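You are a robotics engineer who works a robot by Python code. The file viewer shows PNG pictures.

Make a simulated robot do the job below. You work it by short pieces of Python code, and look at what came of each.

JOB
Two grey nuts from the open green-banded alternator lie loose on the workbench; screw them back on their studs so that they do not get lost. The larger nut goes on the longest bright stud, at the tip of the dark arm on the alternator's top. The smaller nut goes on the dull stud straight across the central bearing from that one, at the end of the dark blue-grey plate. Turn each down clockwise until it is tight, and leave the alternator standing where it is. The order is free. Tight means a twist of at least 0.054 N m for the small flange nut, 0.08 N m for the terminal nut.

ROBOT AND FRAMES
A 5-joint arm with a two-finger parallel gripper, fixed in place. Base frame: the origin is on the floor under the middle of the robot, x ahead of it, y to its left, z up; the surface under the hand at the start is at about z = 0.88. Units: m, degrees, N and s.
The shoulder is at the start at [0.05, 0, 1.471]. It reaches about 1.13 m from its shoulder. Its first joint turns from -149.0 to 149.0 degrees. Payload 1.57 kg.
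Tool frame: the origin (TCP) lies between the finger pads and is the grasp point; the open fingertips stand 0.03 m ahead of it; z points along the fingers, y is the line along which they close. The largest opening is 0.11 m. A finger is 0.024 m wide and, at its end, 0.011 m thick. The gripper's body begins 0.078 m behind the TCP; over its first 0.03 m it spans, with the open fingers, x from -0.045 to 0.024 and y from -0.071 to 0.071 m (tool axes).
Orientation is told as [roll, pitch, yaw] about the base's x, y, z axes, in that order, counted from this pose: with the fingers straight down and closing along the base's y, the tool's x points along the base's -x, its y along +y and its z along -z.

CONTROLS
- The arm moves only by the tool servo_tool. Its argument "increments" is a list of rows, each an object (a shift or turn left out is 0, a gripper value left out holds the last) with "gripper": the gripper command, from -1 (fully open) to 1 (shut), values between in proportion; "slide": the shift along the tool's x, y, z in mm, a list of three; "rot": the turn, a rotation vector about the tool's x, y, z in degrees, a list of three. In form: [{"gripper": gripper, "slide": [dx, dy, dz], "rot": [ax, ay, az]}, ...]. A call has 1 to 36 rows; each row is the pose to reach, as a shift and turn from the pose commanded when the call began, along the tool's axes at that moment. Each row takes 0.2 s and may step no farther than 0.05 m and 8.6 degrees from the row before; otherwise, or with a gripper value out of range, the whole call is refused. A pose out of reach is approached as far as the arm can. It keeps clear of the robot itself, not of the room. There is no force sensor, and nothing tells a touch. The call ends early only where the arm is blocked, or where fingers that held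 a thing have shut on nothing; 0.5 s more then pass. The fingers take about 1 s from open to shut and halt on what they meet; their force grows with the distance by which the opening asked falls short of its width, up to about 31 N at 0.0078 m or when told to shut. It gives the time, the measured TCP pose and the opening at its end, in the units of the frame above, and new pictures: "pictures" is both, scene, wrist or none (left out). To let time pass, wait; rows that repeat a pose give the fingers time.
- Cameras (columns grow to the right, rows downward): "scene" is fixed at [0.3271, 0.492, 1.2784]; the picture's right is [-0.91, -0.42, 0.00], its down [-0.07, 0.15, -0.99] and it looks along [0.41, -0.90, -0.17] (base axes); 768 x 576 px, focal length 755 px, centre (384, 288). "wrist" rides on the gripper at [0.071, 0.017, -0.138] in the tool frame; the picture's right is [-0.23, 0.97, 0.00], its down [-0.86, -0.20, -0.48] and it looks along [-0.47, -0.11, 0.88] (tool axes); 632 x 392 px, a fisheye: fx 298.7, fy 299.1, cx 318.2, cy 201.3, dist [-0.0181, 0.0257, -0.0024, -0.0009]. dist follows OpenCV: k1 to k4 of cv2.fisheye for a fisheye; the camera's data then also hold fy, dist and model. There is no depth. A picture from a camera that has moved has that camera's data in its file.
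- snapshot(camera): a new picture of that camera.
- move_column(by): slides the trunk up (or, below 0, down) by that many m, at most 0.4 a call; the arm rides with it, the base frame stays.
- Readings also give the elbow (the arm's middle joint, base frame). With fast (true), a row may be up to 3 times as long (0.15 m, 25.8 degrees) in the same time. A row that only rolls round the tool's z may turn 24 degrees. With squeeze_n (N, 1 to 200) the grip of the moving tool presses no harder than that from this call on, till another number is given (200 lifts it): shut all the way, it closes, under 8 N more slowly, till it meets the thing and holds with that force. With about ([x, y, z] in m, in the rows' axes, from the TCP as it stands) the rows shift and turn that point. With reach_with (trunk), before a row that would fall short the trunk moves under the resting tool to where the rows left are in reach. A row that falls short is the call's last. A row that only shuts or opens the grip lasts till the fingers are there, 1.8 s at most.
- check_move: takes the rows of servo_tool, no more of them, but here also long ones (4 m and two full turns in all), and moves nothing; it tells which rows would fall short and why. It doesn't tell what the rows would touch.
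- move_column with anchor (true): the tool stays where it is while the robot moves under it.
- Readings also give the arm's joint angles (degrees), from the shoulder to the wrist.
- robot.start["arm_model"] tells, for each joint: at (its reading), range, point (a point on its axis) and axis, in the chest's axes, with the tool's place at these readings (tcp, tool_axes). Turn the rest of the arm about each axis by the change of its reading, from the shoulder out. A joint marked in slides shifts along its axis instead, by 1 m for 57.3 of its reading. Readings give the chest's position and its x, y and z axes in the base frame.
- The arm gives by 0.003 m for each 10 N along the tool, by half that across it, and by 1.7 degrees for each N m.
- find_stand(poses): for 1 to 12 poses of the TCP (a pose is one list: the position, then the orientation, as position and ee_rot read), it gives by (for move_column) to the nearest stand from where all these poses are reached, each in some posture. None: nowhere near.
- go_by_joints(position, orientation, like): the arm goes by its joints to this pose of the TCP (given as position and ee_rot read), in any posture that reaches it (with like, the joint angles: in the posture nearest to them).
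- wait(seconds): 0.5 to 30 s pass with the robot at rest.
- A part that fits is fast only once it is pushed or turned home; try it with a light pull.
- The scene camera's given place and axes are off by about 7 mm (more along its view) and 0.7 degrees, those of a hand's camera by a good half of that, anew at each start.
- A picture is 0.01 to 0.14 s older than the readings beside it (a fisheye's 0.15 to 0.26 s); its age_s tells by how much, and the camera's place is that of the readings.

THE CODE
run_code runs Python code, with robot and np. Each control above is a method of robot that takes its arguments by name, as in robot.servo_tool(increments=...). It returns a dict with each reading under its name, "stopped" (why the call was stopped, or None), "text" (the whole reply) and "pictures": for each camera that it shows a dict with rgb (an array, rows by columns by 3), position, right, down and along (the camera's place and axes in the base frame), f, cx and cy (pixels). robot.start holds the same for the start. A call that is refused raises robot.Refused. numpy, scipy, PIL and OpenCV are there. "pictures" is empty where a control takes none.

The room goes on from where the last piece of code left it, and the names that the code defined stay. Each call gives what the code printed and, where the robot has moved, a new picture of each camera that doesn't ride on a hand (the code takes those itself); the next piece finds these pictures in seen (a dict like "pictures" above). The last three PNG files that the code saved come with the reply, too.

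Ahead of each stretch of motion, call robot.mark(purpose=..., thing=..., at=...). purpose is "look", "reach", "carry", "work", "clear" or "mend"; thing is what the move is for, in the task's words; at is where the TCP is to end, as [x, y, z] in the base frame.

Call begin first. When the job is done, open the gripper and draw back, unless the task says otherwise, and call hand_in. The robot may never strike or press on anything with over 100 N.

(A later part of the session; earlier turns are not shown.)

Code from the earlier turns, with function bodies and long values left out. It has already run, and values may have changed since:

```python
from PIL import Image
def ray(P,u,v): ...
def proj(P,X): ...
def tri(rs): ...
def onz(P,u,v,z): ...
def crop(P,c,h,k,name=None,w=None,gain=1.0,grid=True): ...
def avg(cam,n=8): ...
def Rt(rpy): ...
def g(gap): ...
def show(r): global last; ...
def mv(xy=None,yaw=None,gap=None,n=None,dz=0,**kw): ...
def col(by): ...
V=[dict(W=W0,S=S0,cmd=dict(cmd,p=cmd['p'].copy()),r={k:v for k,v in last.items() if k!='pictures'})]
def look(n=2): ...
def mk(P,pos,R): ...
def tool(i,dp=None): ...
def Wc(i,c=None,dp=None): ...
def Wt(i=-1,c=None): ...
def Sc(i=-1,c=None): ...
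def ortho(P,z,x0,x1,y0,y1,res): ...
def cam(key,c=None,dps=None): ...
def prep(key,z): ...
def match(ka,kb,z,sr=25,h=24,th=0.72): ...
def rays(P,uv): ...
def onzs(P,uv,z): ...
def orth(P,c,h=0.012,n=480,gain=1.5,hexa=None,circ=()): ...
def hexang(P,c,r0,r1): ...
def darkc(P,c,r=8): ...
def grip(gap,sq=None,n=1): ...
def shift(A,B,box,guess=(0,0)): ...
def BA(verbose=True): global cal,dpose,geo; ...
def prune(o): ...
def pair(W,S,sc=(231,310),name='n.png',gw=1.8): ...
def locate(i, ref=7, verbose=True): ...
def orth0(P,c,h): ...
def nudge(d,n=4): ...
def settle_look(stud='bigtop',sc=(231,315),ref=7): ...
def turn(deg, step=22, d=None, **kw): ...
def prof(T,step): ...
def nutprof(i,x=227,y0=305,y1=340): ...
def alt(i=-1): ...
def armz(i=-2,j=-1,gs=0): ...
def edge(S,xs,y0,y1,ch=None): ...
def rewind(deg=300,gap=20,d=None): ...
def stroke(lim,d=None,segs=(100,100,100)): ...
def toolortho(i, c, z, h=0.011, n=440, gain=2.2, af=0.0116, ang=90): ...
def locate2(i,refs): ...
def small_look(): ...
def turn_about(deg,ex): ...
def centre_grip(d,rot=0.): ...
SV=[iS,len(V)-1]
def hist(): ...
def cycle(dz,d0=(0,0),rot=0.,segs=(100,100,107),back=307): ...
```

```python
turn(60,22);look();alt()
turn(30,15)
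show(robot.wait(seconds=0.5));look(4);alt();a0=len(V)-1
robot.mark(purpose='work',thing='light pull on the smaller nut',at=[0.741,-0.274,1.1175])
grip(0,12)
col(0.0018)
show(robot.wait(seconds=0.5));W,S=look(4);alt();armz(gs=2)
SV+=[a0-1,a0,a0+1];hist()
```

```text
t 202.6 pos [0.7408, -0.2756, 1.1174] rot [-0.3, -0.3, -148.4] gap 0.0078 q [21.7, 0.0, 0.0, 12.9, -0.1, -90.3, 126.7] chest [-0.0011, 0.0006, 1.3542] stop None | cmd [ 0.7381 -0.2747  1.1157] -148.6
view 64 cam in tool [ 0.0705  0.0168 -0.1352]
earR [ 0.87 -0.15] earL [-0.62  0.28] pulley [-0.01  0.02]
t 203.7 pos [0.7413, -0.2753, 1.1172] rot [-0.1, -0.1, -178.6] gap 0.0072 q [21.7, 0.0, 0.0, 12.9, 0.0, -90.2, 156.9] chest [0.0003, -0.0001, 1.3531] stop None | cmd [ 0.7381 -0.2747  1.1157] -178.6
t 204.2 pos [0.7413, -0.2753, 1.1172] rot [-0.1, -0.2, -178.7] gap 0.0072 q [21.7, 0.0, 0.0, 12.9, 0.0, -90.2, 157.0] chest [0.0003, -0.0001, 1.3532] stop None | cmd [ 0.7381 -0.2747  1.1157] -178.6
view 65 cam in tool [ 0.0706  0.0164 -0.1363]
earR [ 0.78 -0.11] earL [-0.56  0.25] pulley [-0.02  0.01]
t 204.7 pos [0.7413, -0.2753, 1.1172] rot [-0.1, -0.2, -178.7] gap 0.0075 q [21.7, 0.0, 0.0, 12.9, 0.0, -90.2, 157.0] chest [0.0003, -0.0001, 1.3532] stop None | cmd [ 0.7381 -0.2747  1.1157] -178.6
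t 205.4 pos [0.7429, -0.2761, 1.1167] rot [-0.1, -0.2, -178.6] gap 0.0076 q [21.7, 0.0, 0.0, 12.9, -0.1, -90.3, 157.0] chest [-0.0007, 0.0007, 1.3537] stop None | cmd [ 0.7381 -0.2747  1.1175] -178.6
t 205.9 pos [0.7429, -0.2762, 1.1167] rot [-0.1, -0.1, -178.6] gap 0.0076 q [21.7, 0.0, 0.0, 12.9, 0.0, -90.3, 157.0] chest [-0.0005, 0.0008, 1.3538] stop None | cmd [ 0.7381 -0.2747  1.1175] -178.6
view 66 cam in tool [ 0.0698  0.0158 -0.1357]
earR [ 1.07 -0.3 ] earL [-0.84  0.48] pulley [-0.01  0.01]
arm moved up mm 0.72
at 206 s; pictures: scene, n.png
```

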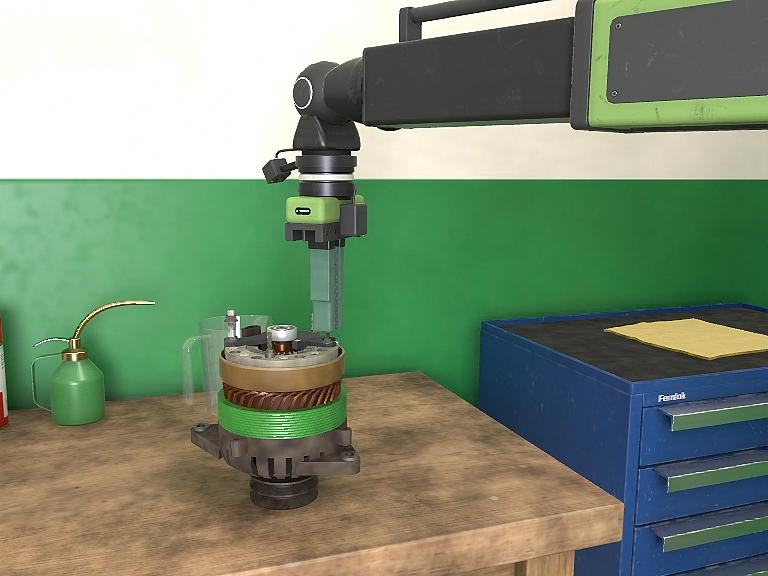

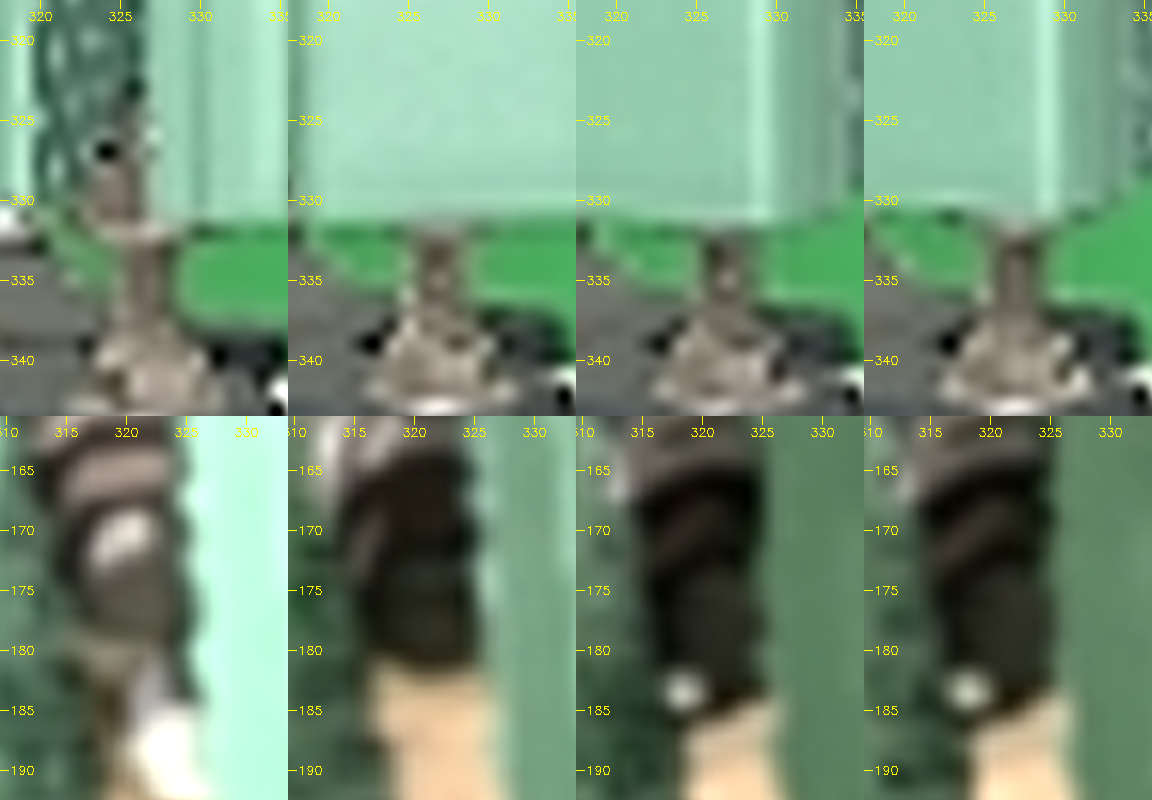

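```python
robot.mark(purpose='clear',thing='smaller nut',at=[0.741,-0.274,1.22])
grip(30,200)
col(0.10)
show(robot.wait(seconds=0.5));W,S=look(4);alt()
crop(S,(280,335),40,8,'n.png',w=70,gain=1.2)
print('small nut vs before last stroke',shift(V[62]['S'],S,(320,326,334,334))[0],'stud base',shift(V[62]['S'],S,(320,337,334,346))[0])
print('big nut vs after last stroke',shift(V[36]['S'],S,(224,313,236,323))[0],'base',shift(V[36]['S'],S,(220,337,236,348))[0])
d=np.abs(S['rgb']-V[0]['S']['rgb']).mean(2);Image.fromarray(np.clip(d*4,0,255).astype(np.uint8)).save('d.png')
```

```text
t 206.5 pos [0.7413, -0.2762, 1.1175] rot [-0.1, -0.1, -178.6] gap 0.0306 q [21.7, 0.0, 0.0, 12.9, 0.0, -90.3, 157.0] chest [-0.0006, -0.0006, 1.3561] stop None | cmd [ 0.7381 -0.2747  1.1175] -178.6
t 208.2 pos [0.741, -0.2747, 1.2172] rot [-0.1, -0.1, -178.6] gap 0.0306 q [21.7, 0.0, 0.0, 12.9, 0.0, -90.3, 157.0] chest [0.0, 0.0003, 1.4555] stop None | cmd [ 0.7381 -0.2747  1.2175] -178.6
t 208.7 pos [0.741, -0.2747, 1.2169] rot [-0.1, -0.1, -178.6] gap 0.0306 q [21.7, 0.0, 0.0, 12.9, 0.0, -90.3, 157.0] chest [0.0001, 0.0003, 1.4552] stop None | cmd [ 0.7381 -0.2747  1.2175] -178.6
view 67 cam in tool [ 0.0712  0.0179 -0.1365]
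earR [ 1.12 -0.36] earL [-0.87  0.53] pulley [-0.    0.03]
small nut vs before last stroke [ 0.25 -3.95] stud base [-0.05 -0.46]
big nut vs after last stroke [-0.39  0.07] base [-0.34  0.04]
at 209 s; pictures: scene, n.png, d.png
```

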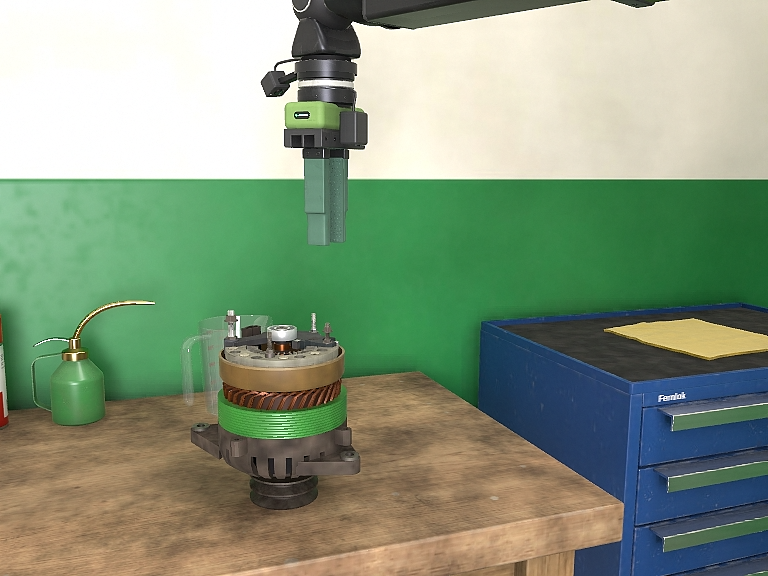

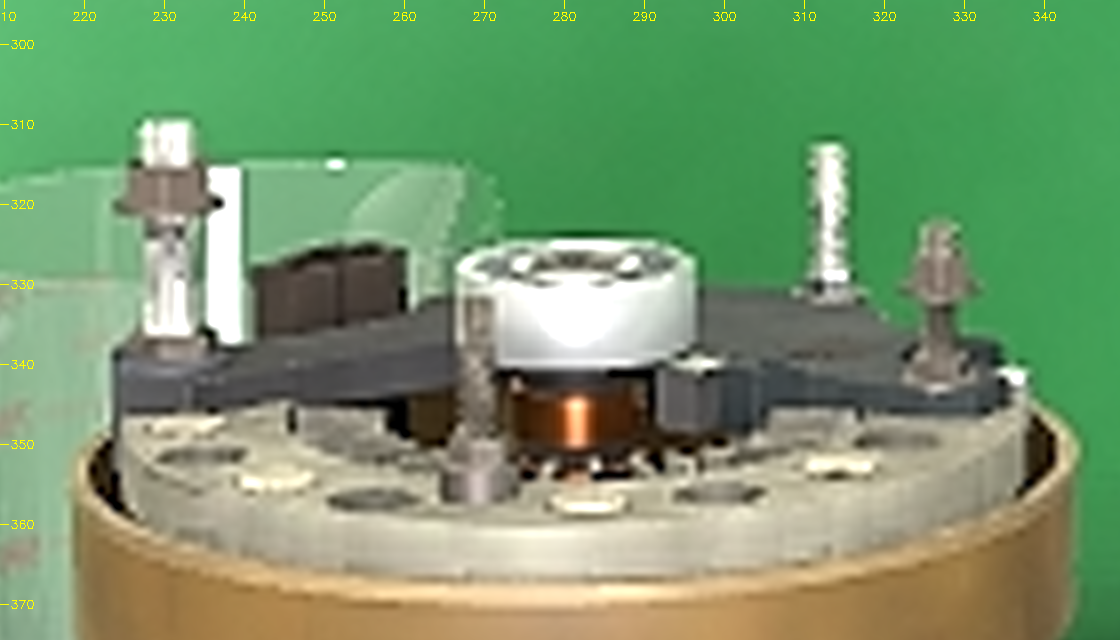

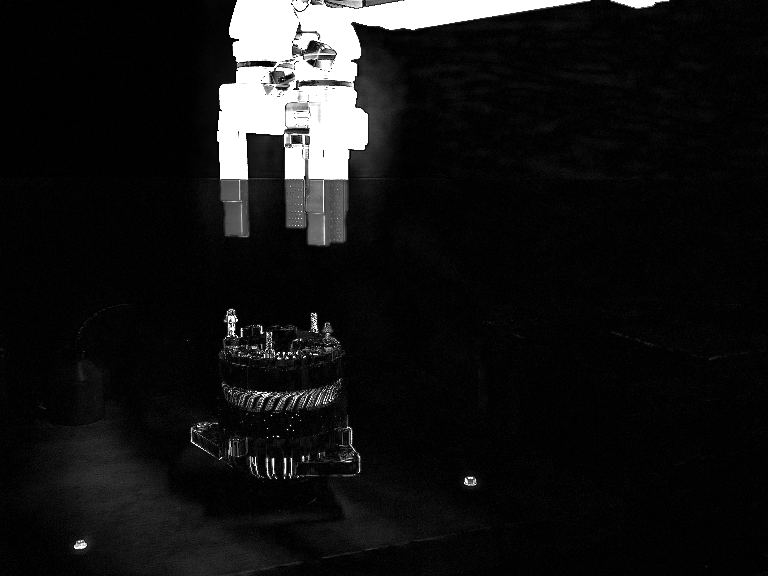

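```python
Image.fromarray(np.hstack([crop(V[i]['S'],(327,332),14,16,w=9,gain=1.4) for i in (57,62,63,67)])).save('n.png')
for i in (57,62,67): print(i,V[i]['S']['rgb'][320:337,323,1].round(0).astype(int),V[i]['S']['rgb'][320:325,327,1].round(0).astype(int))
```

```text
57 [124 124 124 123 124 118 120 118  11  38  95 115 116 116 116 115  83] [129 128 130  65  62]
62 [124 124 122 121 122 121 118 115 113 106  62  79 114 118 118 115  82] [127 128 127  84  99]
67 [126 125 124 125 124 123 118 115 116 110 118  90 113 120 114 113  94] [128 122 128 126 139]
at 209 s; pictures: n.png
```

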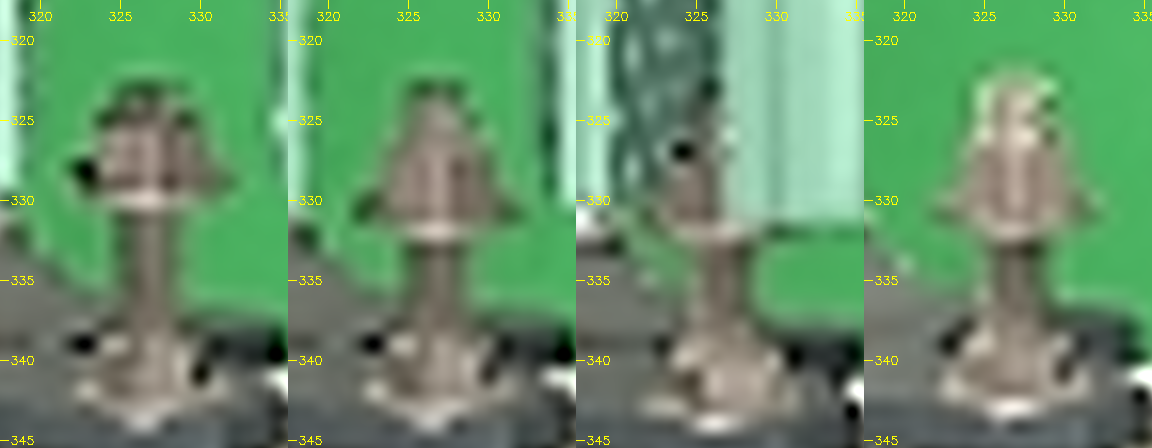

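Request:
hand_in()

```text
Handed in.
```

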